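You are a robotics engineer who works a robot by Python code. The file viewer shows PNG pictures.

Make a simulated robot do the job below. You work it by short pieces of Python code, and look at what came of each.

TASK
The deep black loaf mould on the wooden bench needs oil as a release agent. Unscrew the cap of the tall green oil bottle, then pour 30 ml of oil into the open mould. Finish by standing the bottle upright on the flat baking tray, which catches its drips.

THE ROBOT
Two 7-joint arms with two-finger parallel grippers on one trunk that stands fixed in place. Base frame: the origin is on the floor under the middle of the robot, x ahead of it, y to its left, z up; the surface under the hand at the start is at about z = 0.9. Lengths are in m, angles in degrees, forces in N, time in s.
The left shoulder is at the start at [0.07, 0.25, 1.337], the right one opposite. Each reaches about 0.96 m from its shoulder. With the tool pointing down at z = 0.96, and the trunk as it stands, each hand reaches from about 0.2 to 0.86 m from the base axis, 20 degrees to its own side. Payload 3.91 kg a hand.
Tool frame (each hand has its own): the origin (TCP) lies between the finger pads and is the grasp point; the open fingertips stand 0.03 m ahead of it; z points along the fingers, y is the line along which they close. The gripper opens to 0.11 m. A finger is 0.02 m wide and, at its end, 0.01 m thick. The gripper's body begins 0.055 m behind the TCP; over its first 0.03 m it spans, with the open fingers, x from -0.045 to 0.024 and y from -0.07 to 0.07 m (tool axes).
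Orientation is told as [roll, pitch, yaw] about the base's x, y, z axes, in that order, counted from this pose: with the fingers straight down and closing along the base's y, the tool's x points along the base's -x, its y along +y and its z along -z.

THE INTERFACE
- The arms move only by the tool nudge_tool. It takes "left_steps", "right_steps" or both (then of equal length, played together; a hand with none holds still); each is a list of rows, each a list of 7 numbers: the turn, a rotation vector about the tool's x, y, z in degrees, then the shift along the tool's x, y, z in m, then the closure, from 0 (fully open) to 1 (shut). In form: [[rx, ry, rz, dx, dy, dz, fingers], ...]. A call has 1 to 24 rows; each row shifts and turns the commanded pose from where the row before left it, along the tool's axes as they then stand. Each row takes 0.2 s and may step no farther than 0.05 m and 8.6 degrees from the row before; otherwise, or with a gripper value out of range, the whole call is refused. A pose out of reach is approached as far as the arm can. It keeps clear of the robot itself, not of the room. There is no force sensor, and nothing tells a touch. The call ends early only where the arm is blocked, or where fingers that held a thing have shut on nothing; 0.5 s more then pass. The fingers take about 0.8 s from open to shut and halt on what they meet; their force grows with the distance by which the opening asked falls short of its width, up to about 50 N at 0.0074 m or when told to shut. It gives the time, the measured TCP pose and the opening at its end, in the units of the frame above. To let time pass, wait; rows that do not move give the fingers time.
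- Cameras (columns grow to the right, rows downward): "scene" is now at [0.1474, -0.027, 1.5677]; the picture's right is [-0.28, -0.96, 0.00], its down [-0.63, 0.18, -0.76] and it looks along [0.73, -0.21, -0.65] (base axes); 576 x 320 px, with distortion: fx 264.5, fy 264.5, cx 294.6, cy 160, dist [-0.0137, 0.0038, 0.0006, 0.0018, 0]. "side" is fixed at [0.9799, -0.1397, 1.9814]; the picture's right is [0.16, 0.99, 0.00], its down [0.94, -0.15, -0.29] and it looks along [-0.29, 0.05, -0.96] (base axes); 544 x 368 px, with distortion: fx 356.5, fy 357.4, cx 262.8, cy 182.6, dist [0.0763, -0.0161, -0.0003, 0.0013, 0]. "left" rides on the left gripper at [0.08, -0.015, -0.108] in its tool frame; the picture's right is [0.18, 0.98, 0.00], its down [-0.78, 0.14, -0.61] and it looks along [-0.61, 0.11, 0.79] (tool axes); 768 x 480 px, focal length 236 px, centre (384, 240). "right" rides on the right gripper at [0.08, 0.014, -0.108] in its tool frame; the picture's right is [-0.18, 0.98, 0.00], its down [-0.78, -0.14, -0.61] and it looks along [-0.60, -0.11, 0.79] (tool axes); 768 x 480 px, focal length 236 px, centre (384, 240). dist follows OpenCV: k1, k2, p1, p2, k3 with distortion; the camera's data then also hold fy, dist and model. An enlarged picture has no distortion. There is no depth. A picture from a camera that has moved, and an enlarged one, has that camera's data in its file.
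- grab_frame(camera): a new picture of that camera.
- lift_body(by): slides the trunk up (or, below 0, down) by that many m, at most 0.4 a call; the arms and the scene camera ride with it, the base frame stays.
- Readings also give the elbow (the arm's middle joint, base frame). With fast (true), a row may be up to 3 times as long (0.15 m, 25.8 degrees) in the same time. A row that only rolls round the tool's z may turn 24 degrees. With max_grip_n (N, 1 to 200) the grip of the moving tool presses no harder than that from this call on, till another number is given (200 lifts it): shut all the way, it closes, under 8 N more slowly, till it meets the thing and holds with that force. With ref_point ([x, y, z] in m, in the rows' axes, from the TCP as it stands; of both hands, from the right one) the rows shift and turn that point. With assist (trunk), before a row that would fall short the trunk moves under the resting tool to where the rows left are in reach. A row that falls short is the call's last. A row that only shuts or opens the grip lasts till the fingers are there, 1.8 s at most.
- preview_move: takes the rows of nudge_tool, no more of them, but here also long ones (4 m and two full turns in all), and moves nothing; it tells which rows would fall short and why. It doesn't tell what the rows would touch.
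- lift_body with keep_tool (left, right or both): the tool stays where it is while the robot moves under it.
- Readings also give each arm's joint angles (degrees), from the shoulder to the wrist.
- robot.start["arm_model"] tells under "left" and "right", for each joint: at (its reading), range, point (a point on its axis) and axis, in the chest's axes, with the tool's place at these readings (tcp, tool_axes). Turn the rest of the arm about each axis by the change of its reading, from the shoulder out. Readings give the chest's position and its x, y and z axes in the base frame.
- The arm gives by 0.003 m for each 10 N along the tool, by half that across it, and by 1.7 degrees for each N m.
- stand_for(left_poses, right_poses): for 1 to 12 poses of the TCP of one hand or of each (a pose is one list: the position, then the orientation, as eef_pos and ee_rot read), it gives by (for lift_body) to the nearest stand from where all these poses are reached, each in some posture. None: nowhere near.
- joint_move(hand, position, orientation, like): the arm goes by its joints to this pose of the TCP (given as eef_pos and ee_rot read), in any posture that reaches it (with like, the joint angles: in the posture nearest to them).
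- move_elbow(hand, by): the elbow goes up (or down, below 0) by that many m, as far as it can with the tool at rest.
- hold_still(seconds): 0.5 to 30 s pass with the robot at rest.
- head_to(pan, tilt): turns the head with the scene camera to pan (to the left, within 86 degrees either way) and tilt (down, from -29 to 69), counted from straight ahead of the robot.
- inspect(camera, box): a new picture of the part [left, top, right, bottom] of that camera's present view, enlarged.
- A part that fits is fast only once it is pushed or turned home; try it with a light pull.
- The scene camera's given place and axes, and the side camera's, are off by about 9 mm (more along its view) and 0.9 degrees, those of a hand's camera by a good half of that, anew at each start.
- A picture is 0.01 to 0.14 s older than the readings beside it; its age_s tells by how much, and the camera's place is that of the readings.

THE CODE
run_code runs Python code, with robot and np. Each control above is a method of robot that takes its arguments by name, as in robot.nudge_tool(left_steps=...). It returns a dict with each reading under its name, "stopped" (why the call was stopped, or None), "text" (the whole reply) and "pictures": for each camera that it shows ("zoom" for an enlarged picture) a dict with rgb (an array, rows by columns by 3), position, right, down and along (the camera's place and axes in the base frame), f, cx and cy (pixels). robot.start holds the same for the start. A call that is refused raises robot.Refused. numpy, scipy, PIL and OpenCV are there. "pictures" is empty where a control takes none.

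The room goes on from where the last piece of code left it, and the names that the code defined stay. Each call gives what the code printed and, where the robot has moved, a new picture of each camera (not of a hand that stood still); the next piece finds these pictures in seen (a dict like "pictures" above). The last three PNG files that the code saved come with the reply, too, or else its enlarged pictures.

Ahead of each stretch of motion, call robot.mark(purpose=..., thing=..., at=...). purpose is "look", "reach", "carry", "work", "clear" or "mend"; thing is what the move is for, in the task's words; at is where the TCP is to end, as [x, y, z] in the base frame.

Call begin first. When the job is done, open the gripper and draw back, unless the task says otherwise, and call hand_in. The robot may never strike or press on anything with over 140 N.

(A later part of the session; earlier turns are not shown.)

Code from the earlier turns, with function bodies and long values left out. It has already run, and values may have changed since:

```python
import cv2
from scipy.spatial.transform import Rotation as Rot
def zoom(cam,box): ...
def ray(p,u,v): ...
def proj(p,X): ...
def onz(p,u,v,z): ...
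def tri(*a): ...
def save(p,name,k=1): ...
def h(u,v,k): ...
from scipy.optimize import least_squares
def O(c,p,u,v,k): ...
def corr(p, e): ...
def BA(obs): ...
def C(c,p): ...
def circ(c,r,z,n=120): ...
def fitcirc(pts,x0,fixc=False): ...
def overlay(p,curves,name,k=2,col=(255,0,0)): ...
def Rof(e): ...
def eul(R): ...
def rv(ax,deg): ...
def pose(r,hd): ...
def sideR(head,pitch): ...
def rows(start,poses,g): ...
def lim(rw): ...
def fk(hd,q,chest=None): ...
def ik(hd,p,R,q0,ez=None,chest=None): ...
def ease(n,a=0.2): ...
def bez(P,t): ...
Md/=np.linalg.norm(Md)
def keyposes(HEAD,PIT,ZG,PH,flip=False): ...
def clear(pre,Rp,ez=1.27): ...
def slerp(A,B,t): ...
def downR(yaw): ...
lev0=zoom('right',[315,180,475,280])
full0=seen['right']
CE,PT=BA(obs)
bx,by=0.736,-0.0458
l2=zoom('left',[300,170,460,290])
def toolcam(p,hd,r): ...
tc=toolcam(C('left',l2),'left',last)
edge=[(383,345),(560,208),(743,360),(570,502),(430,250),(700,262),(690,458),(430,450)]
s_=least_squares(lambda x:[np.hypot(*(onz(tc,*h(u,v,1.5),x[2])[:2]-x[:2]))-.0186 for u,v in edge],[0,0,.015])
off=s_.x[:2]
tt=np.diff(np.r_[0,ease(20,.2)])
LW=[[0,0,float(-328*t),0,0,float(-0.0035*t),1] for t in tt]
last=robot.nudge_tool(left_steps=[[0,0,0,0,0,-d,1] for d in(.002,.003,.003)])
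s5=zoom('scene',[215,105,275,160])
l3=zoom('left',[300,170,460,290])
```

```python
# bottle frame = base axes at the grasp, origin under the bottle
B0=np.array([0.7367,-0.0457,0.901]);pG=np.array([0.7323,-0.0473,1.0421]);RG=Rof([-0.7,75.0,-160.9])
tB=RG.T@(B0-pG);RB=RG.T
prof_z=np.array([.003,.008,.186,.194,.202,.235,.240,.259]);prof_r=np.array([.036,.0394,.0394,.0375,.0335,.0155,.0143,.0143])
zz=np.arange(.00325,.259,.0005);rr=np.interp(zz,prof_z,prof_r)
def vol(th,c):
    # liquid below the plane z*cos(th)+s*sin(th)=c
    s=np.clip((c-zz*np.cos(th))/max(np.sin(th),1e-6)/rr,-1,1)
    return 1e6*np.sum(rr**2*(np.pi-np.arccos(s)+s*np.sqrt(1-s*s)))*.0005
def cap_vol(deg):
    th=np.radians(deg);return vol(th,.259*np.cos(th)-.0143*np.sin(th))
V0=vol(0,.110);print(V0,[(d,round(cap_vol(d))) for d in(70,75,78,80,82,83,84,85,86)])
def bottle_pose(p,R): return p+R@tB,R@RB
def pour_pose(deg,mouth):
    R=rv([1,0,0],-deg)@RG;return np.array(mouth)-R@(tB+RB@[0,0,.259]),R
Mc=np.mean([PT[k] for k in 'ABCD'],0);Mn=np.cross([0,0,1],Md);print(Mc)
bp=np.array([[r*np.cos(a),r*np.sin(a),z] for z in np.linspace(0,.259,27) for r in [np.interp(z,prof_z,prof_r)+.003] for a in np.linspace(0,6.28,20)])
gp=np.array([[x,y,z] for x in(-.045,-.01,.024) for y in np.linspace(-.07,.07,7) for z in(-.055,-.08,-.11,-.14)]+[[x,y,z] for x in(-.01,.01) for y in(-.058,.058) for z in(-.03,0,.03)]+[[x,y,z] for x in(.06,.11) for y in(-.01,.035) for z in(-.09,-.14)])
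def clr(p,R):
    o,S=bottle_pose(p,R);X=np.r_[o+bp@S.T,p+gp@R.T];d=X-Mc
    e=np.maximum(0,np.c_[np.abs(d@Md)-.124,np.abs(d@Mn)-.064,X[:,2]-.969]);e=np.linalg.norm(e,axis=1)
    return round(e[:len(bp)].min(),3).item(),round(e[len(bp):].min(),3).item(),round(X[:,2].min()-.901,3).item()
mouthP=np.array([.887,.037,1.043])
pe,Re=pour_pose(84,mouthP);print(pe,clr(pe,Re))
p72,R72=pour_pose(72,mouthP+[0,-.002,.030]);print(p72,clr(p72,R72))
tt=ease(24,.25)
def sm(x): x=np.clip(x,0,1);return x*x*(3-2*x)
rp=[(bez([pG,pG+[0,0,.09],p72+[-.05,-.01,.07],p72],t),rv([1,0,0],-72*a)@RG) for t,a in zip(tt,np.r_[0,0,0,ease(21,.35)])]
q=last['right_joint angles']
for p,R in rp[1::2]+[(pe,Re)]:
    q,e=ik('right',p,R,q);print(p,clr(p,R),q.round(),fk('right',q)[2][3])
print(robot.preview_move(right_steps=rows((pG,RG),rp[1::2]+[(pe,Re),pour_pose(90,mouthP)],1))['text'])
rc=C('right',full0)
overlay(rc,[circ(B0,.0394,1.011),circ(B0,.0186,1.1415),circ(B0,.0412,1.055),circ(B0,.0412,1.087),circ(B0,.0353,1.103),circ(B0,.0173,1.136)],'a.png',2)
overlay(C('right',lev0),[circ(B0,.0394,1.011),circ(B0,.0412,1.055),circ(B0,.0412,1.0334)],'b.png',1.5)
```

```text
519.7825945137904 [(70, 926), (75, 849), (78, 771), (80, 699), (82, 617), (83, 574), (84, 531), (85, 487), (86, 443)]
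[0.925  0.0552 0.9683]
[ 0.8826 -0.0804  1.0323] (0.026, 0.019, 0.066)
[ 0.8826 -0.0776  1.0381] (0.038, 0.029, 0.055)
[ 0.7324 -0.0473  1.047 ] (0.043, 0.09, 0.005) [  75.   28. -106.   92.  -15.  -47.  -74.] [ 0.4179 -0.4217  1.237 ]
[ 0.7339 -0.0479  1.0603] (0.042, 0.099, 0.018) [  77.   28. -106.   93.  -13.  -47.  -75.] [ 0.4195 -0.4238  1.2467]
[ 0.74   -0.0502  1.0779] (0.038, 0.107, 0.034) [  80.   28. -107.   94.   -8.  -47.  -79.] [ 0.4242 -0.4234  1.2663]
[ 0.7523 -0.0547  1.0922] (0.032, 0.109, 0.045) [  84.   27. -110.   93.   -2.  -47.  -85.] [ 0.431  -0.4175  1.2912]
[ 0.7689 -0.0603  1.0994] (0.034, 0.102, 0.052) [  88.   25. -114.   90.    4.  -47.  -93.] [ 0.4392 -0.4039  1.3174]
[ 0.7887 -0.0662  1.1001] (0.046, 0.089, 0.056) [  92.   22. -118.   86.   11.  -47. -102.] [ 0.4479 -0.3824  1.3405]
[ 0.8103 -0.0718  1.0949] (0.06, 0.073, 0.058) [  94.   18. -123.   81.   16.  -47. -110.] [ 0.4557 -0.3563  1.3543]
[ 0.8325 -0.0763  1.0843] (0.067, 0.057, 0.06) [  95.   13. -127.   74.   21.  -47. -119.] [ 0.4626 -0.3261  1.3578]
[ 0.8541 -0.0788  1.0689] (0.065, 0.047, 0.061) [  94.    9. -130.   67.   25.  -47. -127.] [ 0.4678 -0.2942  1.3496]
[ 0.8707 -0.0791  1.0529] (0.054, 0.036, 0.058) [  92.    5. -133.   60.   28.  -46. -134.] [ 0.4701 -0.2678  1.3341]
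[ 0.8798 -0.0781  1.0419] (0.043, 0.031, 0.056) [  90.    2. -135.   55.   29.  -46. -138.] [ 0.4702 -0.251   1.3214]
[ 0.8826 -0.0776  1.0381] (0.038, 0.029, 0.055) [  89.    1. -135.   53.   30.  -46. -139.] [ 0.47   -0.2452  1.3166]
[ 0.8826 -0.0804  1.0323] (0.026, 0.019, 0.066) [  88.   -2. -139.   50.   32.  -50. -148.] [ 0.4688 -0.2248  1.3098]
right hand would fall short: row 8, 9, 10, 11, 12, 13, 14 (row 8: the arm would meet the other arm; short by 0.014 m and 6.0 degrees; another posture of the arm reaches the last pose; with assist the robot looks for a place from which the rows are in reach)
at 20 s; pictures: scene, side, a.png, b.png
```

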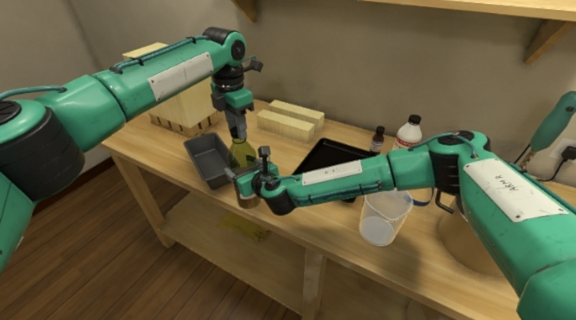

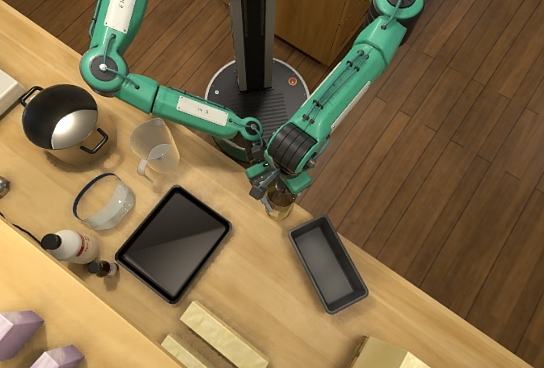

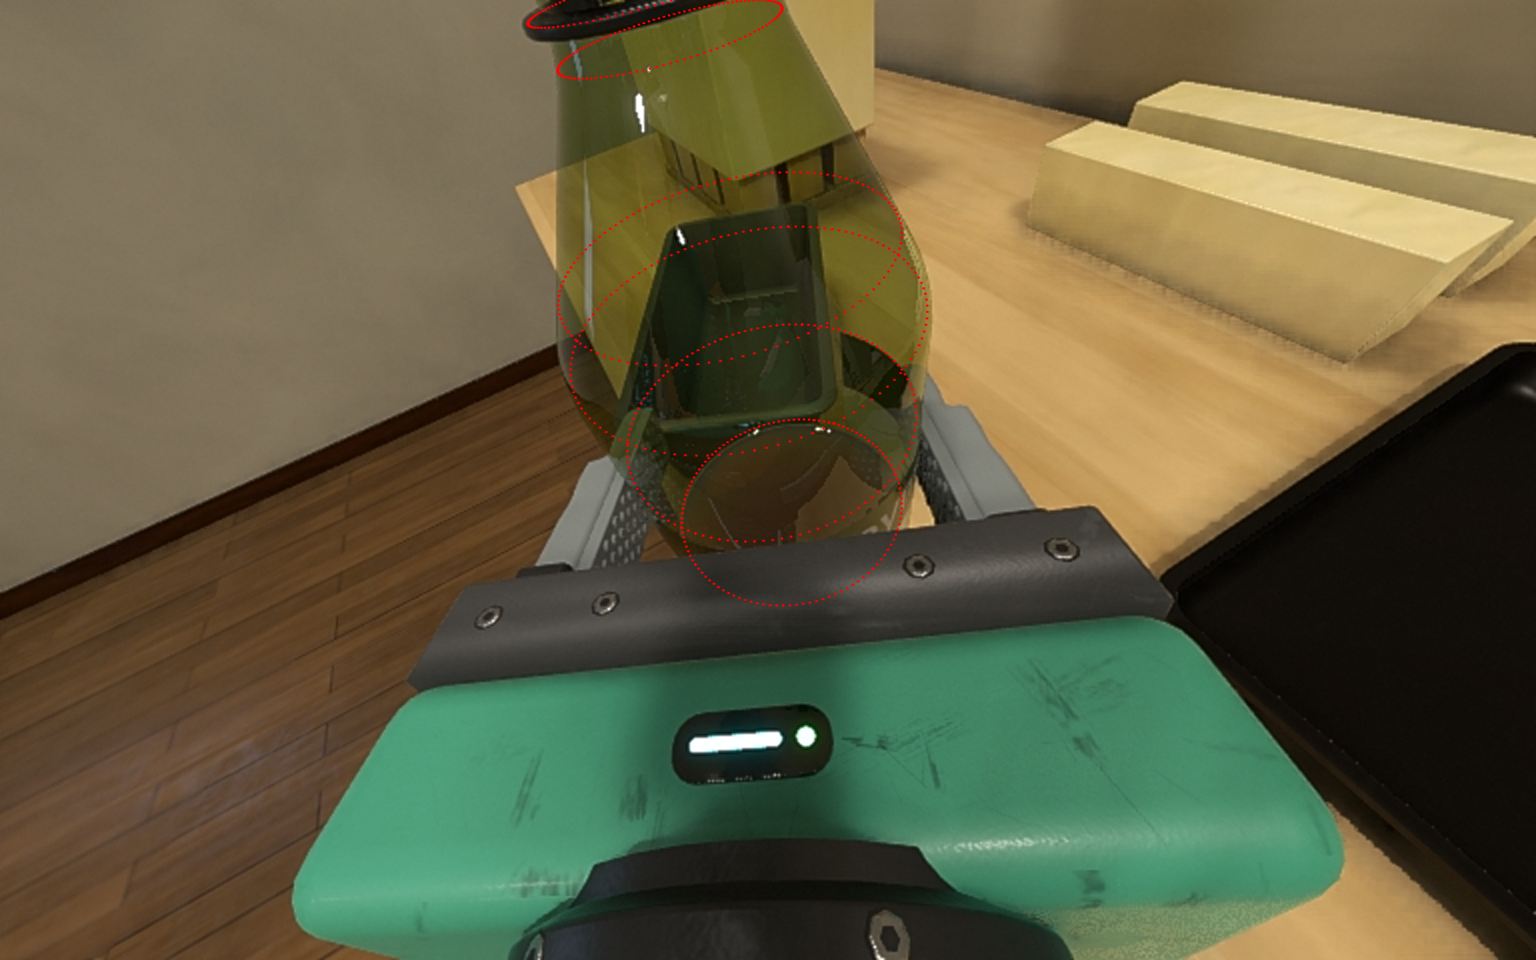

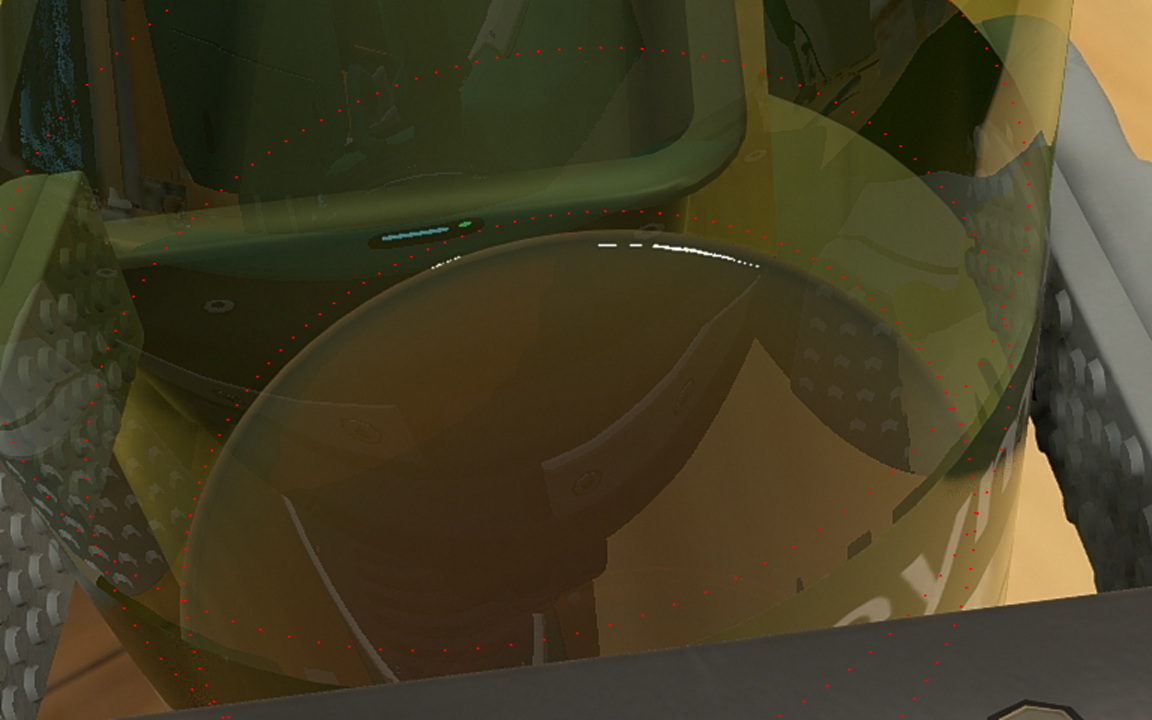

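```python
pl,Rl=pose(last,'left');wait=np.array([.775,.195,1.115])
lp=[(pl+[0,0,.008],Rl),(pl+[0,0.0005,.02],Rl)]
n=12
for t,a in zip(np.sin(np.arange(1,n+1)/n*np.pi/2)**1.15,ease(n,.1)):
    lp.append((bez([pl+[0,0,.02],pl+[0,.03,.055],wait+[0,-.02,.08],wait],t),downR(116-80*a)))
LW=rows((pl,Rl),lp,1);print(lim(LW),np.array([p for p,_ in lp]))
pv=robot.preview_move(left_steps=LW);print(pv['text'])
if pv['text'].startswith('every row'):
    robot.mark(purpose='carry',thing='cap of the oil bottle',at=wait.tolist())
    last=robot.nudge_tool(left_steps=LW);print(last['text'])
    print(robot.preview_move(right_steps=rows((pG,RG),rp[1::2]+[(pe,Re),pour_pose(90,mouthP)],1))['text'])
    st_open=last
    s6=zoom('scene',[215,115,275,160]);save(s6,'a.png',2)
    lev1=zoom('right',[315,180,475,280]);save(lev1,'b.png',1.5)
    big1=zoom('right',[240,0,500,280]);save(big1,'c.png',2)
```

```text
(14, np.float64(7.38), np.float64(0.0394)) [[ 0.7369 -0.0452  1.1959]
 [ 0.7369 -0.0447  1.2079]
 [ 0.7379 -0.0324  1.2157]
 [ 0.7413 -0.0078  1.2195]
 [ 0.7467  0.0254  1.2172]
 [ 0.7531  0.0627  1.2094]
 [ 0.7596  0.0995  1.197 ]
 [ 0.7654  0.1318  1.1817]
 [ 0.7697  0.1573  1.1652]
 [ 0.7726  0.1752  1.1492]
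 [ 0.7742  0.1861  1.1351]
 [ 0.7748  0.1919  1.1242]
 [ 0.775   0.1944  1.1174]
 [ 0.775   0.195   1.115 ]]
every row is in reach
clock: 23.3
left_eef_pos: [0.7752, 0.1937, 1.1141]
left_ee_rot: [0.1, 0.1, 36.0]
left_gripper_width: 0.0363
left_joint angles: [89.2, 21.8, -93.0, 54.9, 91.2, -86.8, 69.1]
left_elbow: [0.4467, 0.3796, 1.3297]
right_eef_pos: [0.7325, -0.0475, 1.0421]
right_ee_rot: [-0.6, 75.2, -160.8]
right_gripper_width: 0.079
right_joint angles: [74.8, 28.5, -105.5, 93.2, -15.1, -47.6, -74.1]
right_elbow: [0.4163, -0.4251, 1.2302]
left joints allow a turn about the tool's z of: [240.0, -100.0]
trunk travel left (down, up): [-0.772, 0.168]
chest position: [0.0056, -0.0007, 1.3337]
chest axes: [[1.0, 0.0, -0.0048], [0.0, 1.0, 0.0001], [0.0048, -0.0001, 1.0]]
head pan, tilt: [-16.1, 40.6]
every row is in reach
at 23 s; pictures: scene, left, side, a.png, b.png, c.png
```

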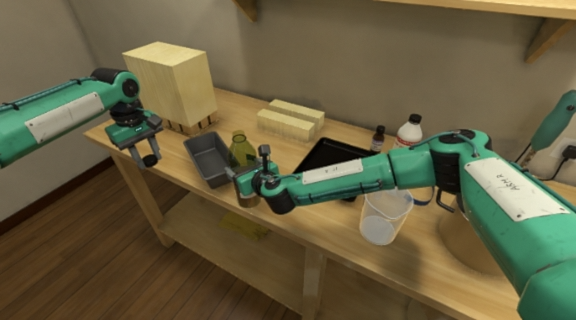

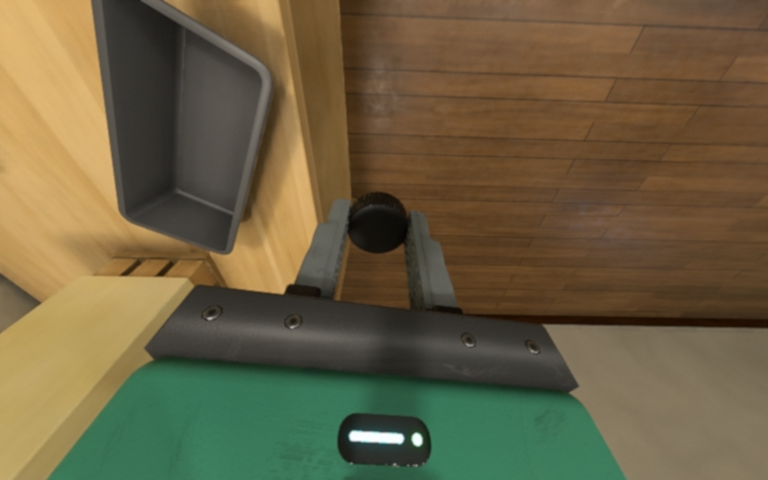

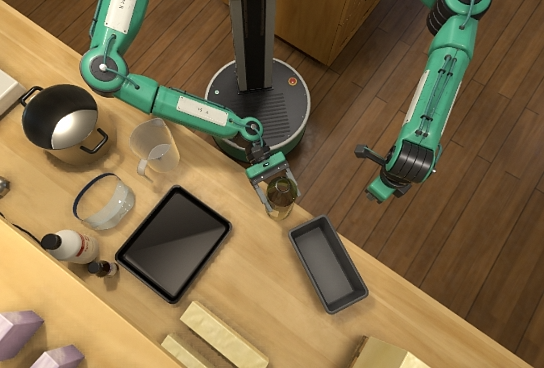

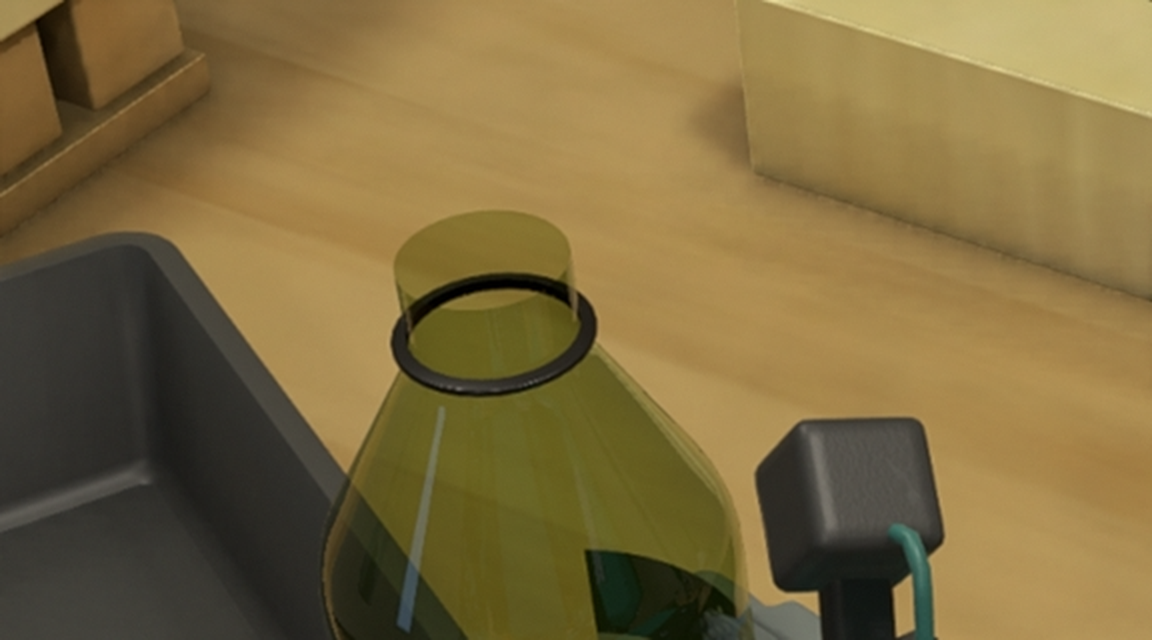

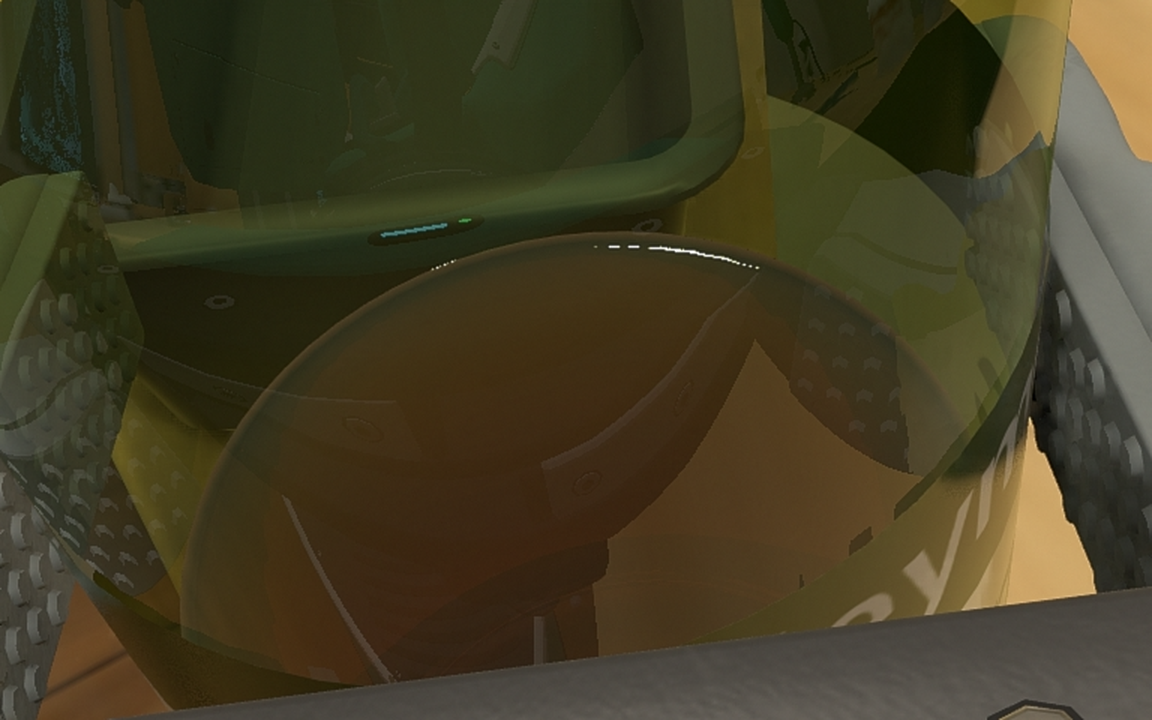

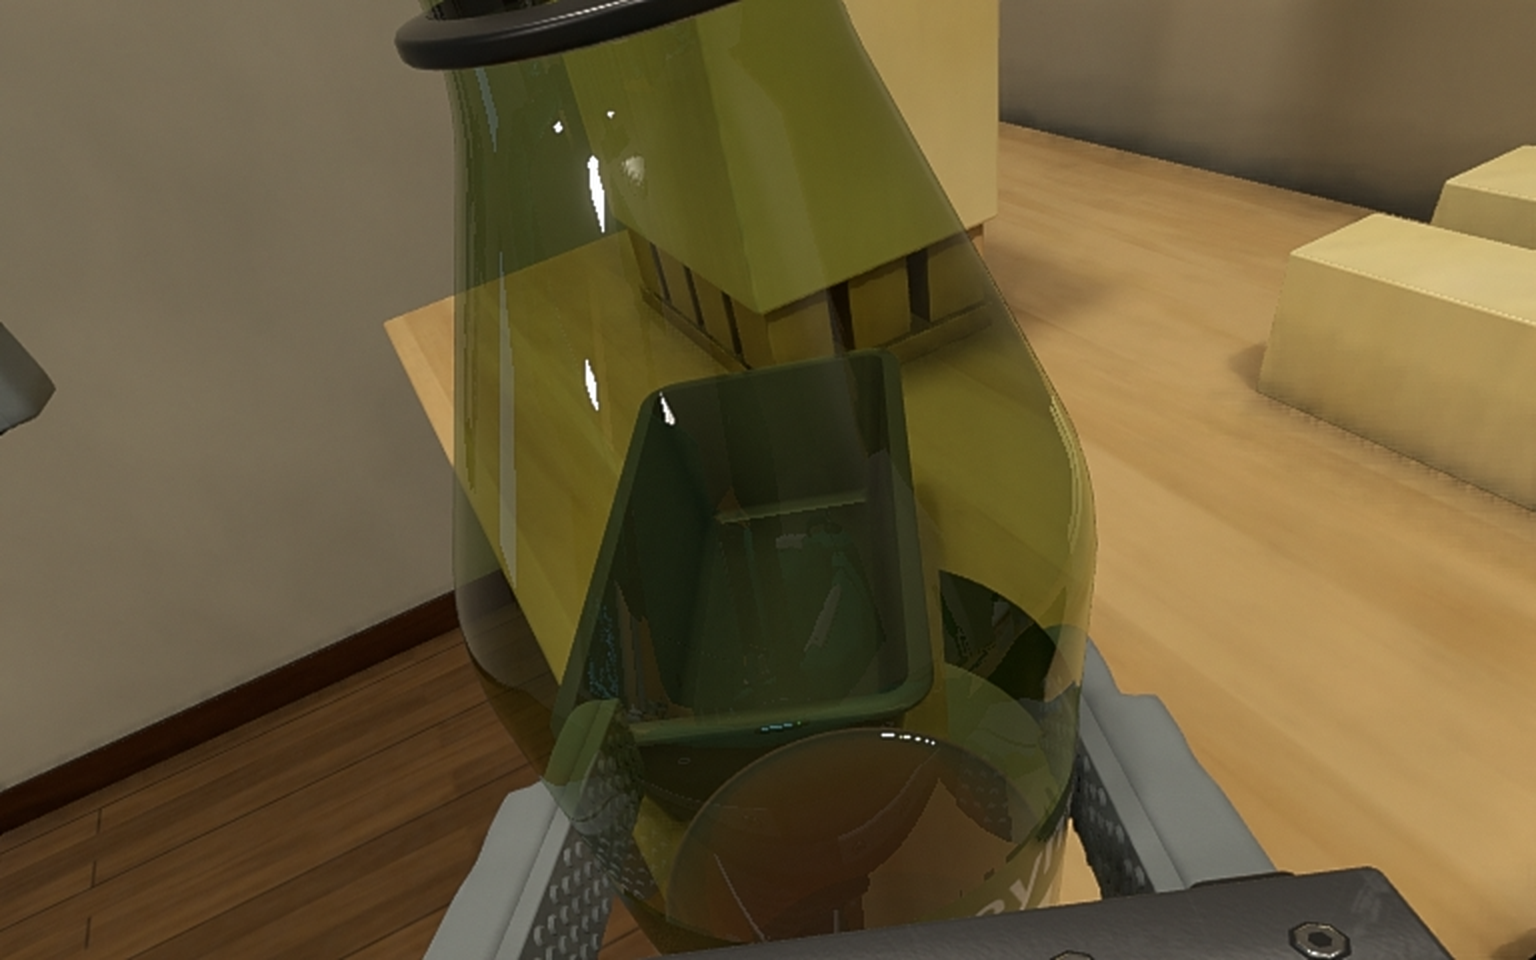

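```python
base_cam=C('right',lev1)
def bcam(p,x):
    # picture p of the right camera, placed in the bottle frame
    q=dict(p);Q=Rot.from_rotvec([x[3],x[4],0]).as_matrix()
    q['position']=base_cam['position']-B0+x[:3]
    for k in('right','down','along'):q[k]=Q@base_cam[k]
    return q
oilp=[h(u,v,1.5) for u,v in[(182,600),(200,495),(240,420),(300,357),(400,285),(500,246),(620,231),(750,250),(850,295),(920,360),(965,425)]]
labp=[(lev1,*h(u,v,1.5)) for u,v in[(97,574),(150,615),(200,645),(260,670),(330,683),(700,642),(800,592),(893,515),(960,440),(950,0),(1000,55)]]+[(big1,*h(u,v,2)) for u,v in[(940,570),(1000,590),(1045,628)]]
whp=[h(u,v,1.5) for u,v in[(768,96),(850,126),(930,180),(970,230)]]
silp=[h(u,v,2) for u,v in[(497,710),(560,805),(622,895),(1088,650),(1075,780),(1062,890)]]
ringp=[h(u,v,2) for u,v in[(440,69),(560,52),(660,25),(735,0),(395,42),(405,60)]]
def axdist(o,d):
    n=np.array([-d[1],d[0]]);return abs(n@o[:2])/np.linalg.norm(n)
ringc=circ((0,0),.0172,.241,720)
def res(x):
    r=[]
    for u,v in oilp:r.append(np.hypot(*onz(bcam(lev1,x),u,v,x[5])[:2])-x[6])
    for p,u,v in labp:r.append(np.hypot(*onz(bcam(p,x),u,v,.154)[:2])-x[7])
    for u,v in whp:r.append(np.hypot(*onz(bcam(lev1,x),u,v,.1326)[:2])-x[7])
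    for u,v in silp:r.append(axdist(*ray(bcam(big1,x),u,v))-x[7])
    for u,v in ringp:
        o,d=ray(bcam(big1,x),u,v);r.append(.5*(np.linalg.norm(np.cross(ringc-o,d),axis=1).min()-.0016))
    return np.r_[np.array(r)/.0002,x[:3]/.003,x[3:5]/.007,(x[7]-.0414)/.0003,(x[5]-.110)/.002]
s_=least_squares(res,[0,0,0,0,0,.11,.0394,.0414],x_scale=.001,diff_step=None);XB=s_.x;print(XB*1000,s_.fun.round(1))
# shoulder profile
sh=[(447,72),(453,120),(455,200),(455,350),(453,500),(455,590),(465,645),(485,690),(848,10),(870,55),(950,205),(1030,345),(1075,430),(1092,490),(1097,545),(1093,610)]
Z=np.arange(.17,.245,.003)
print(np.c_[Z,np.min([[np.hypot(*onz(bcam(big1,XB),*h(u,v,2),z)[:2]) for z in Z] for u,v in sh],0)].T*1000)
for u,v in sh:
    Z2=np.arange(.15,.25,.0002);a=np.array([np.hypot(*onz(bcam(big1,XB),*h(u,v,2),z)[:2]) for z in Z2]);i=np.argmin(a+.56*Z2);print((u,v),round(Z2[i]*1000,1),round(a[i]*1000,1),end=' | ')
mp=[O('scene',s6,u,v,2) for u,v in[(394,265),(500,210),(571,250),(470,309),(420,231),(545,220)]]
print(fitcirc(mp,[.016,1.16],True))
rgp=[O('scene',s6,u,v,2) for u,v in[(391,340),(597,325),(480,395),(510,273)]]
print(fitcirc(rgp,[.018,1.14],True))
```

```text
[ -0.483    1.311   -0.3991  -0.3372  -2.4924 109.5556  39.8683  41.4355] [ 0.3  1.7  1.5 -1.5 -0.3  0.4  0.  -0.3  0.2 -1.6 -0.3 -1.4 -0.4  1.   2.2  1.3  1.7  1.  -2.1 -3.1  1.4  1.5  2.5  5.9  2.8 -5.6 -2.4 -0.5 -1.7 -2.3 -1.2
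 -1.3 -1.2  0.6  0.9  1.4  1.1  0.9  0.9  1.5  2.2 -0.2  0.4 -0.1 -0.  -0.4  0.1 -0.2]
[[170.     173.     176.     179.     182.     185.     188.     191.     194.     197.     200.     203.     206.     209.     212.     215.     218.
  221.     224.     227.     230.     233.     236.     239.     242.    ]
 [ 42.4661  41.7383  41.3282  41.2455  41.492   40.9866  40.8305  39.9756  39.2501  37.8926  37.3157  34.8673  32.9098  32.3066  33.1319  31.2177  26.7439
   24.7239  26.7264  27.0843  20.1383  19.0815  18.0128  18.6171  40.1236]]
(447, 72) 238.0 16.5 | (453, 120) 235.0 17.6 | (455, 200) 230.0 20.1 | (455, 350) 219.0 26.1 | (453, 500) 205.2 33.9 | (455, 590) 194.6 39.4 | (465, 645) 186.6 42.4 | (485, 690) 177.8 44.2 | (848, 10) 235.0 17.2 | (870, 55) 232.0 18.6 | (950, 205) 219.8 25.1 | (1030, 345) 205.2 33.3 | (1075, 430) 194.2 39.1 | (1092, 490) 185.0 42.3 | (1097, 545) 175.2 44.4 | (1093, 610) 161.2 46.3 | (array([0.0158, 1.1595]), array([-0.16,  0.03,  0.47, -0.18, -0.28,  0.11]))
(array([0.0191, 1.1429]), array([-0.29, -0.  ,  0.13,  0.17]))
at 23 s; pictures: none, as the robot has not moved
```

```python
prof_z=np.array([.003,.008,.183,.194,.205,.235,.240,.2585]);prof_r=np.array([.037,.0397,.0397,.0377,.0321,.0159,.0143,.0143])
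zz=np.arange(.00325,.2585,.0005);rr=np.interp(zz,prof_z,prof_r)
V0=vol(0,XB[5]);print(V0,[(d,round(cap_vol(d))) for d in(80,82,83,84,85,86)])
RW=rows((pG,RG),rp,1);print(lim(RW))
robot.mark(purpose='carry',thing='tall green oil bottle',at=p72.tolist())
last=robot.nudge_tool(right_steps=RW);print(last['text']);print(p72,eul(R72))
cmdR=(p72,R72)
def tilt(r):
    p,R=pose(r,'right');o,S=bottle_pose(p,R);return round(float(np.degrees(np.arccos(S[2,2]))),2),o+S@[0,0,.2585]
print(tilt(last))
b72=zoom('right',[240,0,500,280]);save(b72,'a.png',2);st72=last
save(zoom('left',[20,0,300,260]),'b.png',1.5)
save(zoom('side',[230,200,390,325]),'c.png',2)
```

```text
525.6819278568826 [(80, 708), (82, 626), (83, 583), (84, 539), (85, 495), (86, 451)]
(24, np.float64(5.27), np.float64(0.0135))
clock: 29.3
left_eef_pos: [0.7757, 0.1942, 1.1137]
left_ee_rot: [0.1, 0.1, 36.0]
left_gripper_width: 0.0363
left_joint angles: [88.8, 22.0, -92.5, 55.3, 90.6, -86.8, 69.3]
left_elbow: [0.4479, 0.381, 1.3285]
right_eef_pos: [0.8843, -0.0774, 1.0387]
right_ee_rot: [66.1, 12.6, -104.4]
right_gripper_width: 0.079
right_joint angles: [87.7, 4.2, -128.4, 55.4, 25.5, -48.4, -142.5]
right_elbow: [0.4698, -0.2643, 1.308]
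right joints allow a turn about the tool's z of: [360.0, -40.0]
trunk travel left (down, up): [-0.772, 0.168]
chest position: [0.0085, 0.0005, 1.3378]
chest axes: [[1.0, 0.0, -0.0062], [0.0, 1.0, -0.0004], [0.0062, 0.0004, 1.0]]
head pan, tilt: [-16.1, 40.6]
[ 0.8826 -0.0776  1.0381] [  66.3485   12.5882 -104.5127]
(71.93, array([0.8885, 0.0347, 1.0736]))
at 29 s; pictures: scene, right, side, a.png, b.png, c.png
```

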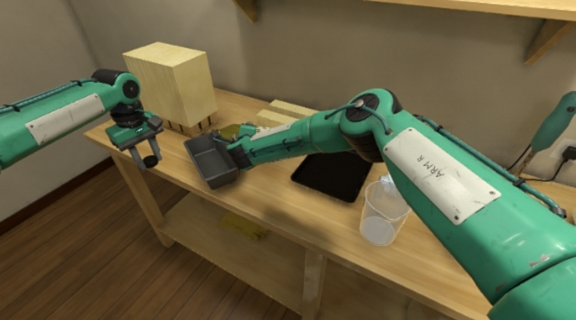

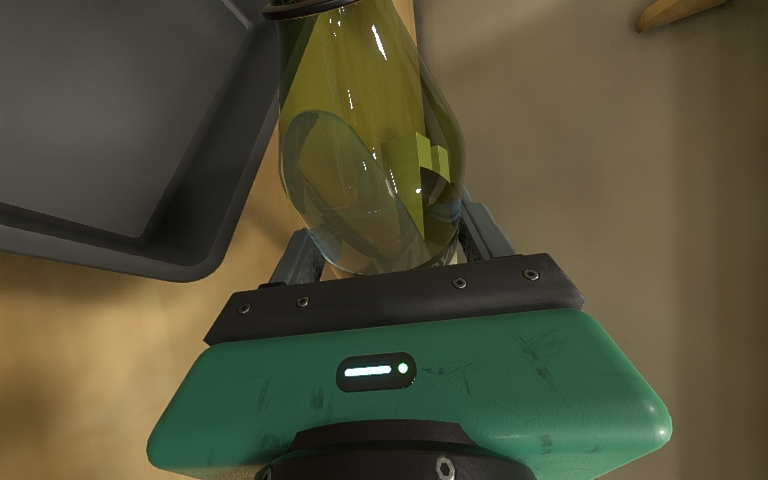

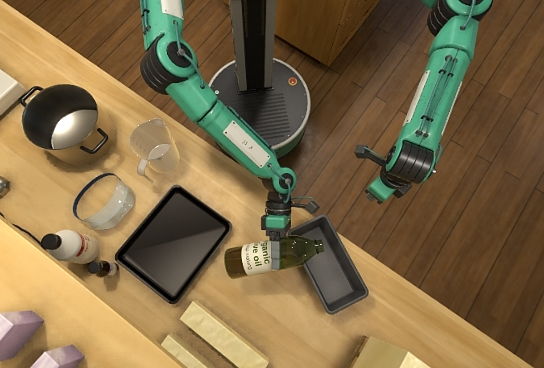

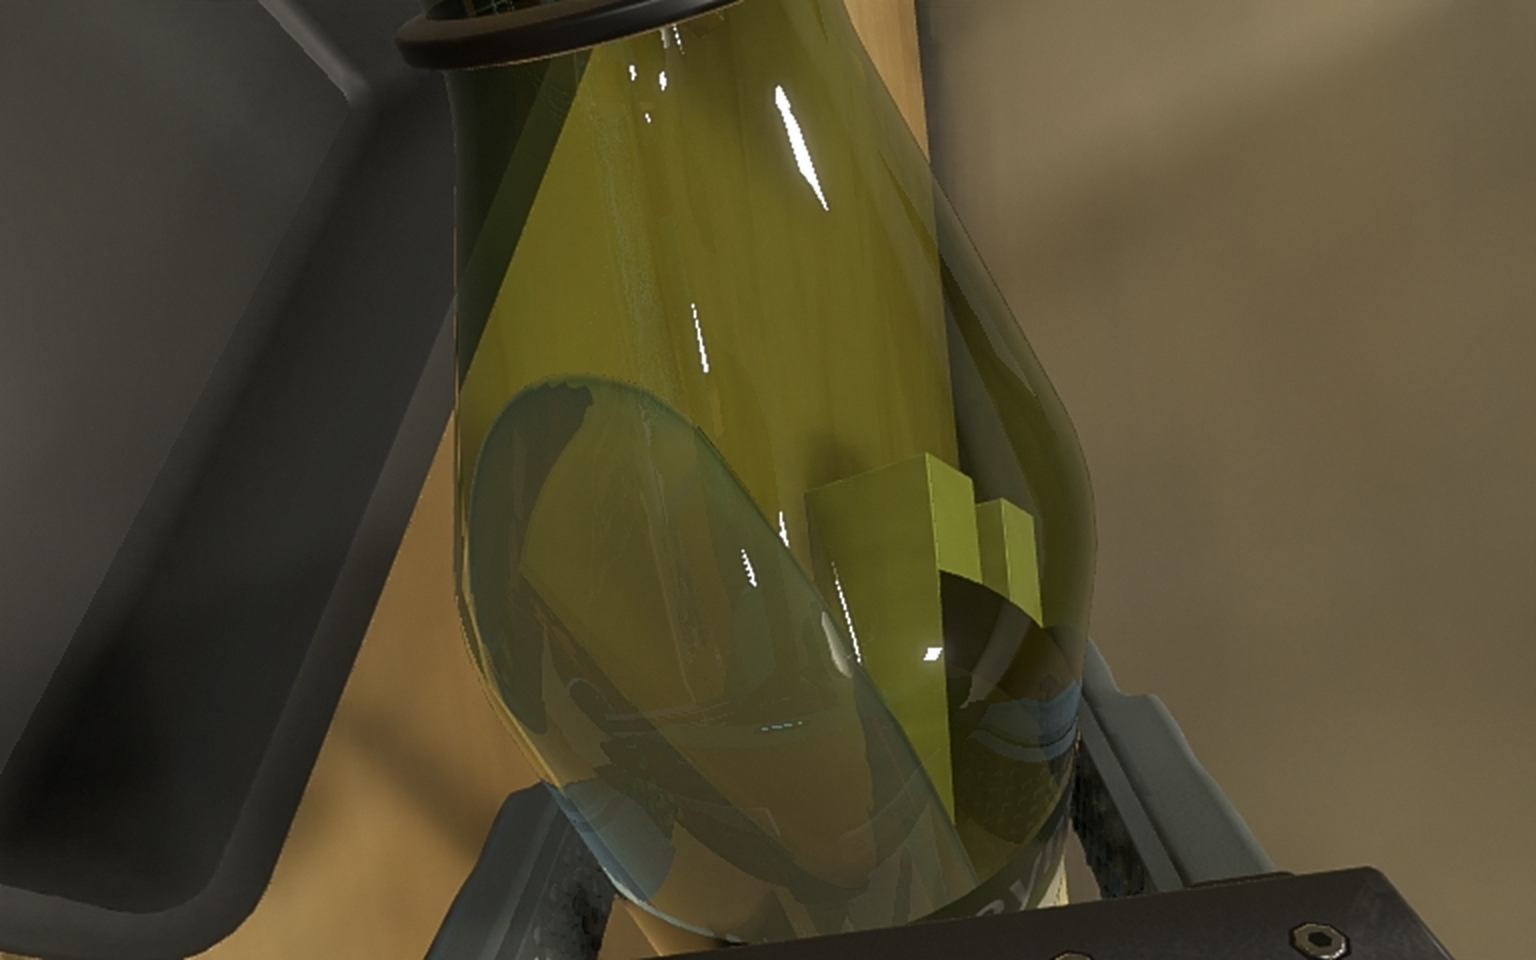

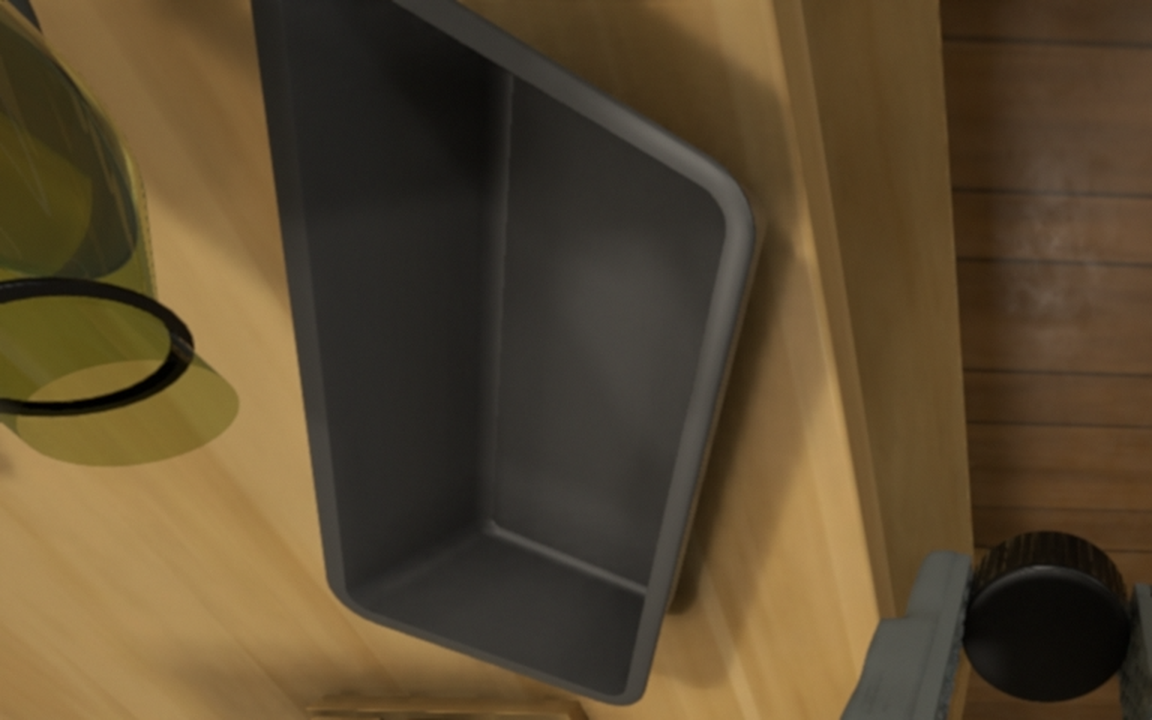

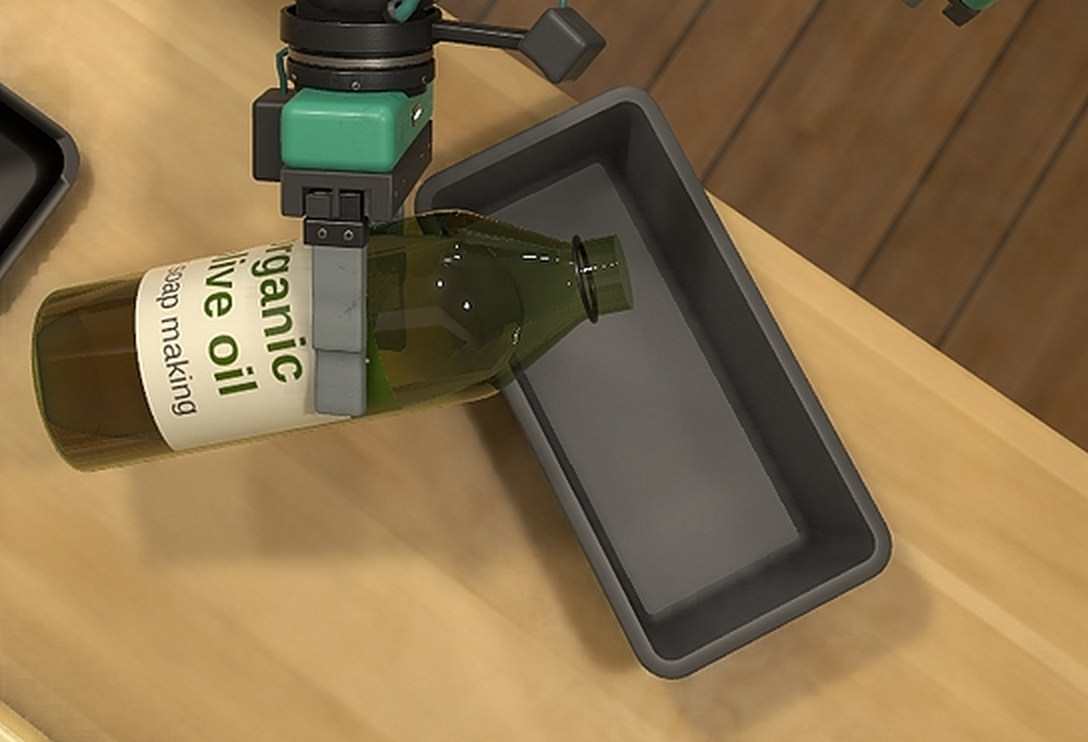

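```python
def wall(p,u,v,far=True):
    o,d=ray(bcam(p,XB),u,v);t=np.arange(.02,.35,.00005);X=o+t[:,None]*d
    ins=np.where(np.hypot(X[:,0],X[:,1])<np.interp(X[:,2],prof_z,prof_r))[0]
    return X[ins[-1 if far else 0]] if len(ins) else None
def upB(r):
    p,R=pose(r,'right');return (R@RB)[2]
def level(p,pts,r,k=2):
    X=np.array([wall(p,*h(u,v,k)) for u,v in pts]);n=upB(r);th=np.arccos(n[2])
    for x in X:print(x*1000,round(1000*x@n,2),round(vol(th,x@n),1))
    return X
def waterline(n,c):
    out=[]
    for z in np.arange(.05,.2585,.002):
        r=np.interp(z,prof_z,prof_r);m=np.hypot(*n[:2]);s=(c-z*n[2])/m
        if abs(s)<r:
            e=n[:2]/m;w=np.sqrt(r*r-s*s)
            for sg in(1,-1):out.append([*(e*s+sg*w*np.array([-e[1],e[0]])),z])
    return np.array(out)
from scipy.optimize import brentq
def cfor(n,V): return brentq(lambda c:vol(np.arccos(n[2]),c)-V,-.05,.3)
X=level(b72,[(530,385),(590,375),(650,394),(700,430),(750,495),(800,568),(860,665),(910,745),(950,822),(975,880)],st72)
n=upB(st72);print(n)
overlay(bcam(b72,XB),[waterline(n,cfor(n,V0))],'a.png',2)
```

```text
[  5.1416  30.9599 206.3044] 34.55 528.8
[ 16.02    29.3928 202.2697] 34.74 531.6
[ 25.6119  27.1167 194.7741] 34.54 528.7
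[ 31.1525  23.6814 186.1022] 35.09 536.7
[ 34.5151  19.5638 172.4518] 34.76 531.9
[ 36.9845  14.3273 155.5634] 34.49 528.0
[ 39.1547   6.4253 129.4131] 33.88 519.2
[ 39.5935  -2.4504 104.544 ] 34.6 529.6
[ 38.0764 -11.1596  77.9029] 34.62 529.9
[ 35.5312 -17.668   55.9339] 34.0 521.0
[-0.004  -0.9507  0.3102]
at 29 s; pictures: a.png
```

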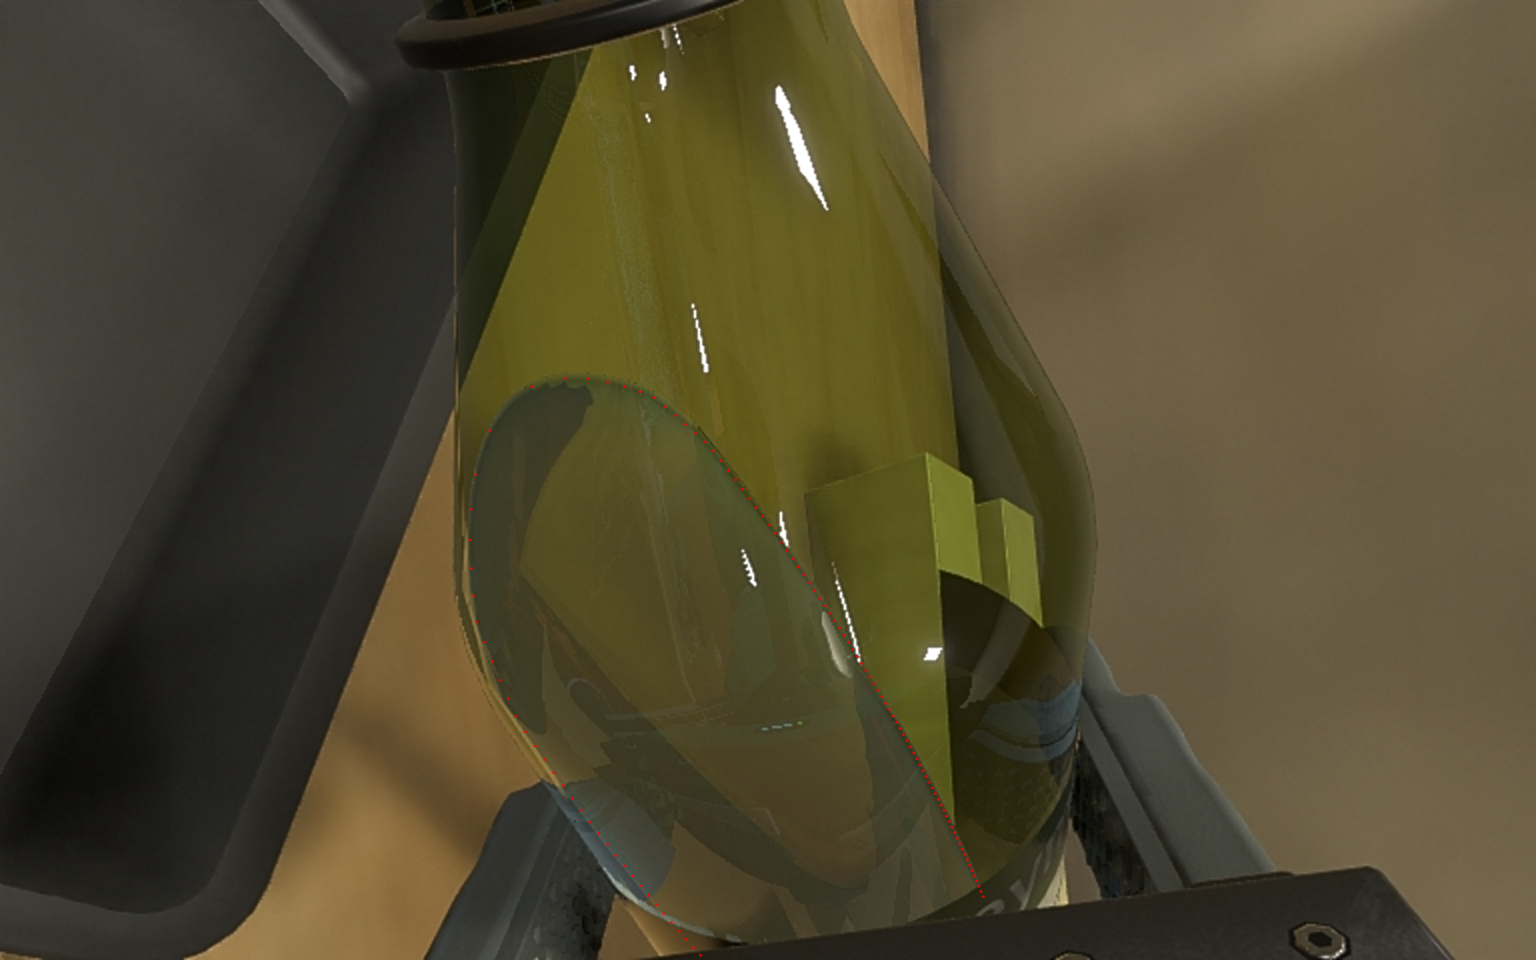

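```python
def ppose(deg): return pour_pose(deg,mouthP+np.array([0,-.002,.030])*(84-deg)/12)
ang=72.
def tip(to,n):
    global ang,last
    a=ang+(to-ang)*(ease(n,.4) if n>2 else np.arange(1,n+1)/n)
    last=robot.nudge_tool(right_steps=rows(ppose(ang),[ppose(x) for x in a],1));ang=to
    print(last['clock'],last['stopped'],tilt(last),last['right_joint angles'])
robot.mark(purpose='work',thing='pour oil into the loaf mould',at=ppose(85)[0].tolist())
tip(81.5,9)
BOX=[270,30,470,270]
b81=zoom('right',BOX);st81=last
def unwrap(p,n,c0,zs=np.arange(.07,.232,.0005),hs=np.arange(-.006,.006,.00005)):
    # far wall unrolled: columns along the bottle, rows = height over the plane c0
    m=np.hypot(*n[:2]);e=n[:2]/m;t=np.array([-e[1],e[0]]);t*=np.sign(t[0])
    Zg,H=np.meshgrid(zs,hs[::-1]);r=np.interp(Zg,prof_z,prof_r);s=(c0+H-Zg*n[2])/m;w=np.sqrt(np.maximum(r*r-s*s,0))
    X=np.stack([e[0]*s+t[0]*w,e[1]*s+t[1]*w,Zg],-1).reshape(-1,3)
    uv=proj(bcam(p,XB),X).reshape(*Zg.shape,2).astype(np.float32)
    return cv2.remap(np.ascontiguousarray(p['rgb']).astype(np.float32),uv[...,0],uv[...,1],cv2.INTER_CUBIC),zs,hs[::-1]
n=upB(st81);c81=cfor(n,V0)
save(b81,'a.png',2)
U,zs_,hs_=unwrap(b81,n,c81);save(cv2.resize(np.clip(U*1.8,0,255),None,fx=4,fy=2),'b.png')
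LBOX=[20,0,300,260];m81=zoom('left',LBOX);save(m81,'c.png',1.5)
```

```text
31.3 None (81.6, array([0.8854, 0.0355, 1.0487])) [86.6, 2.7, -128.9, 53.6, 25.1, -52.4, -150.4]
at 32 s; pictures: scene, right, side, a.png, b.png, c.png
```

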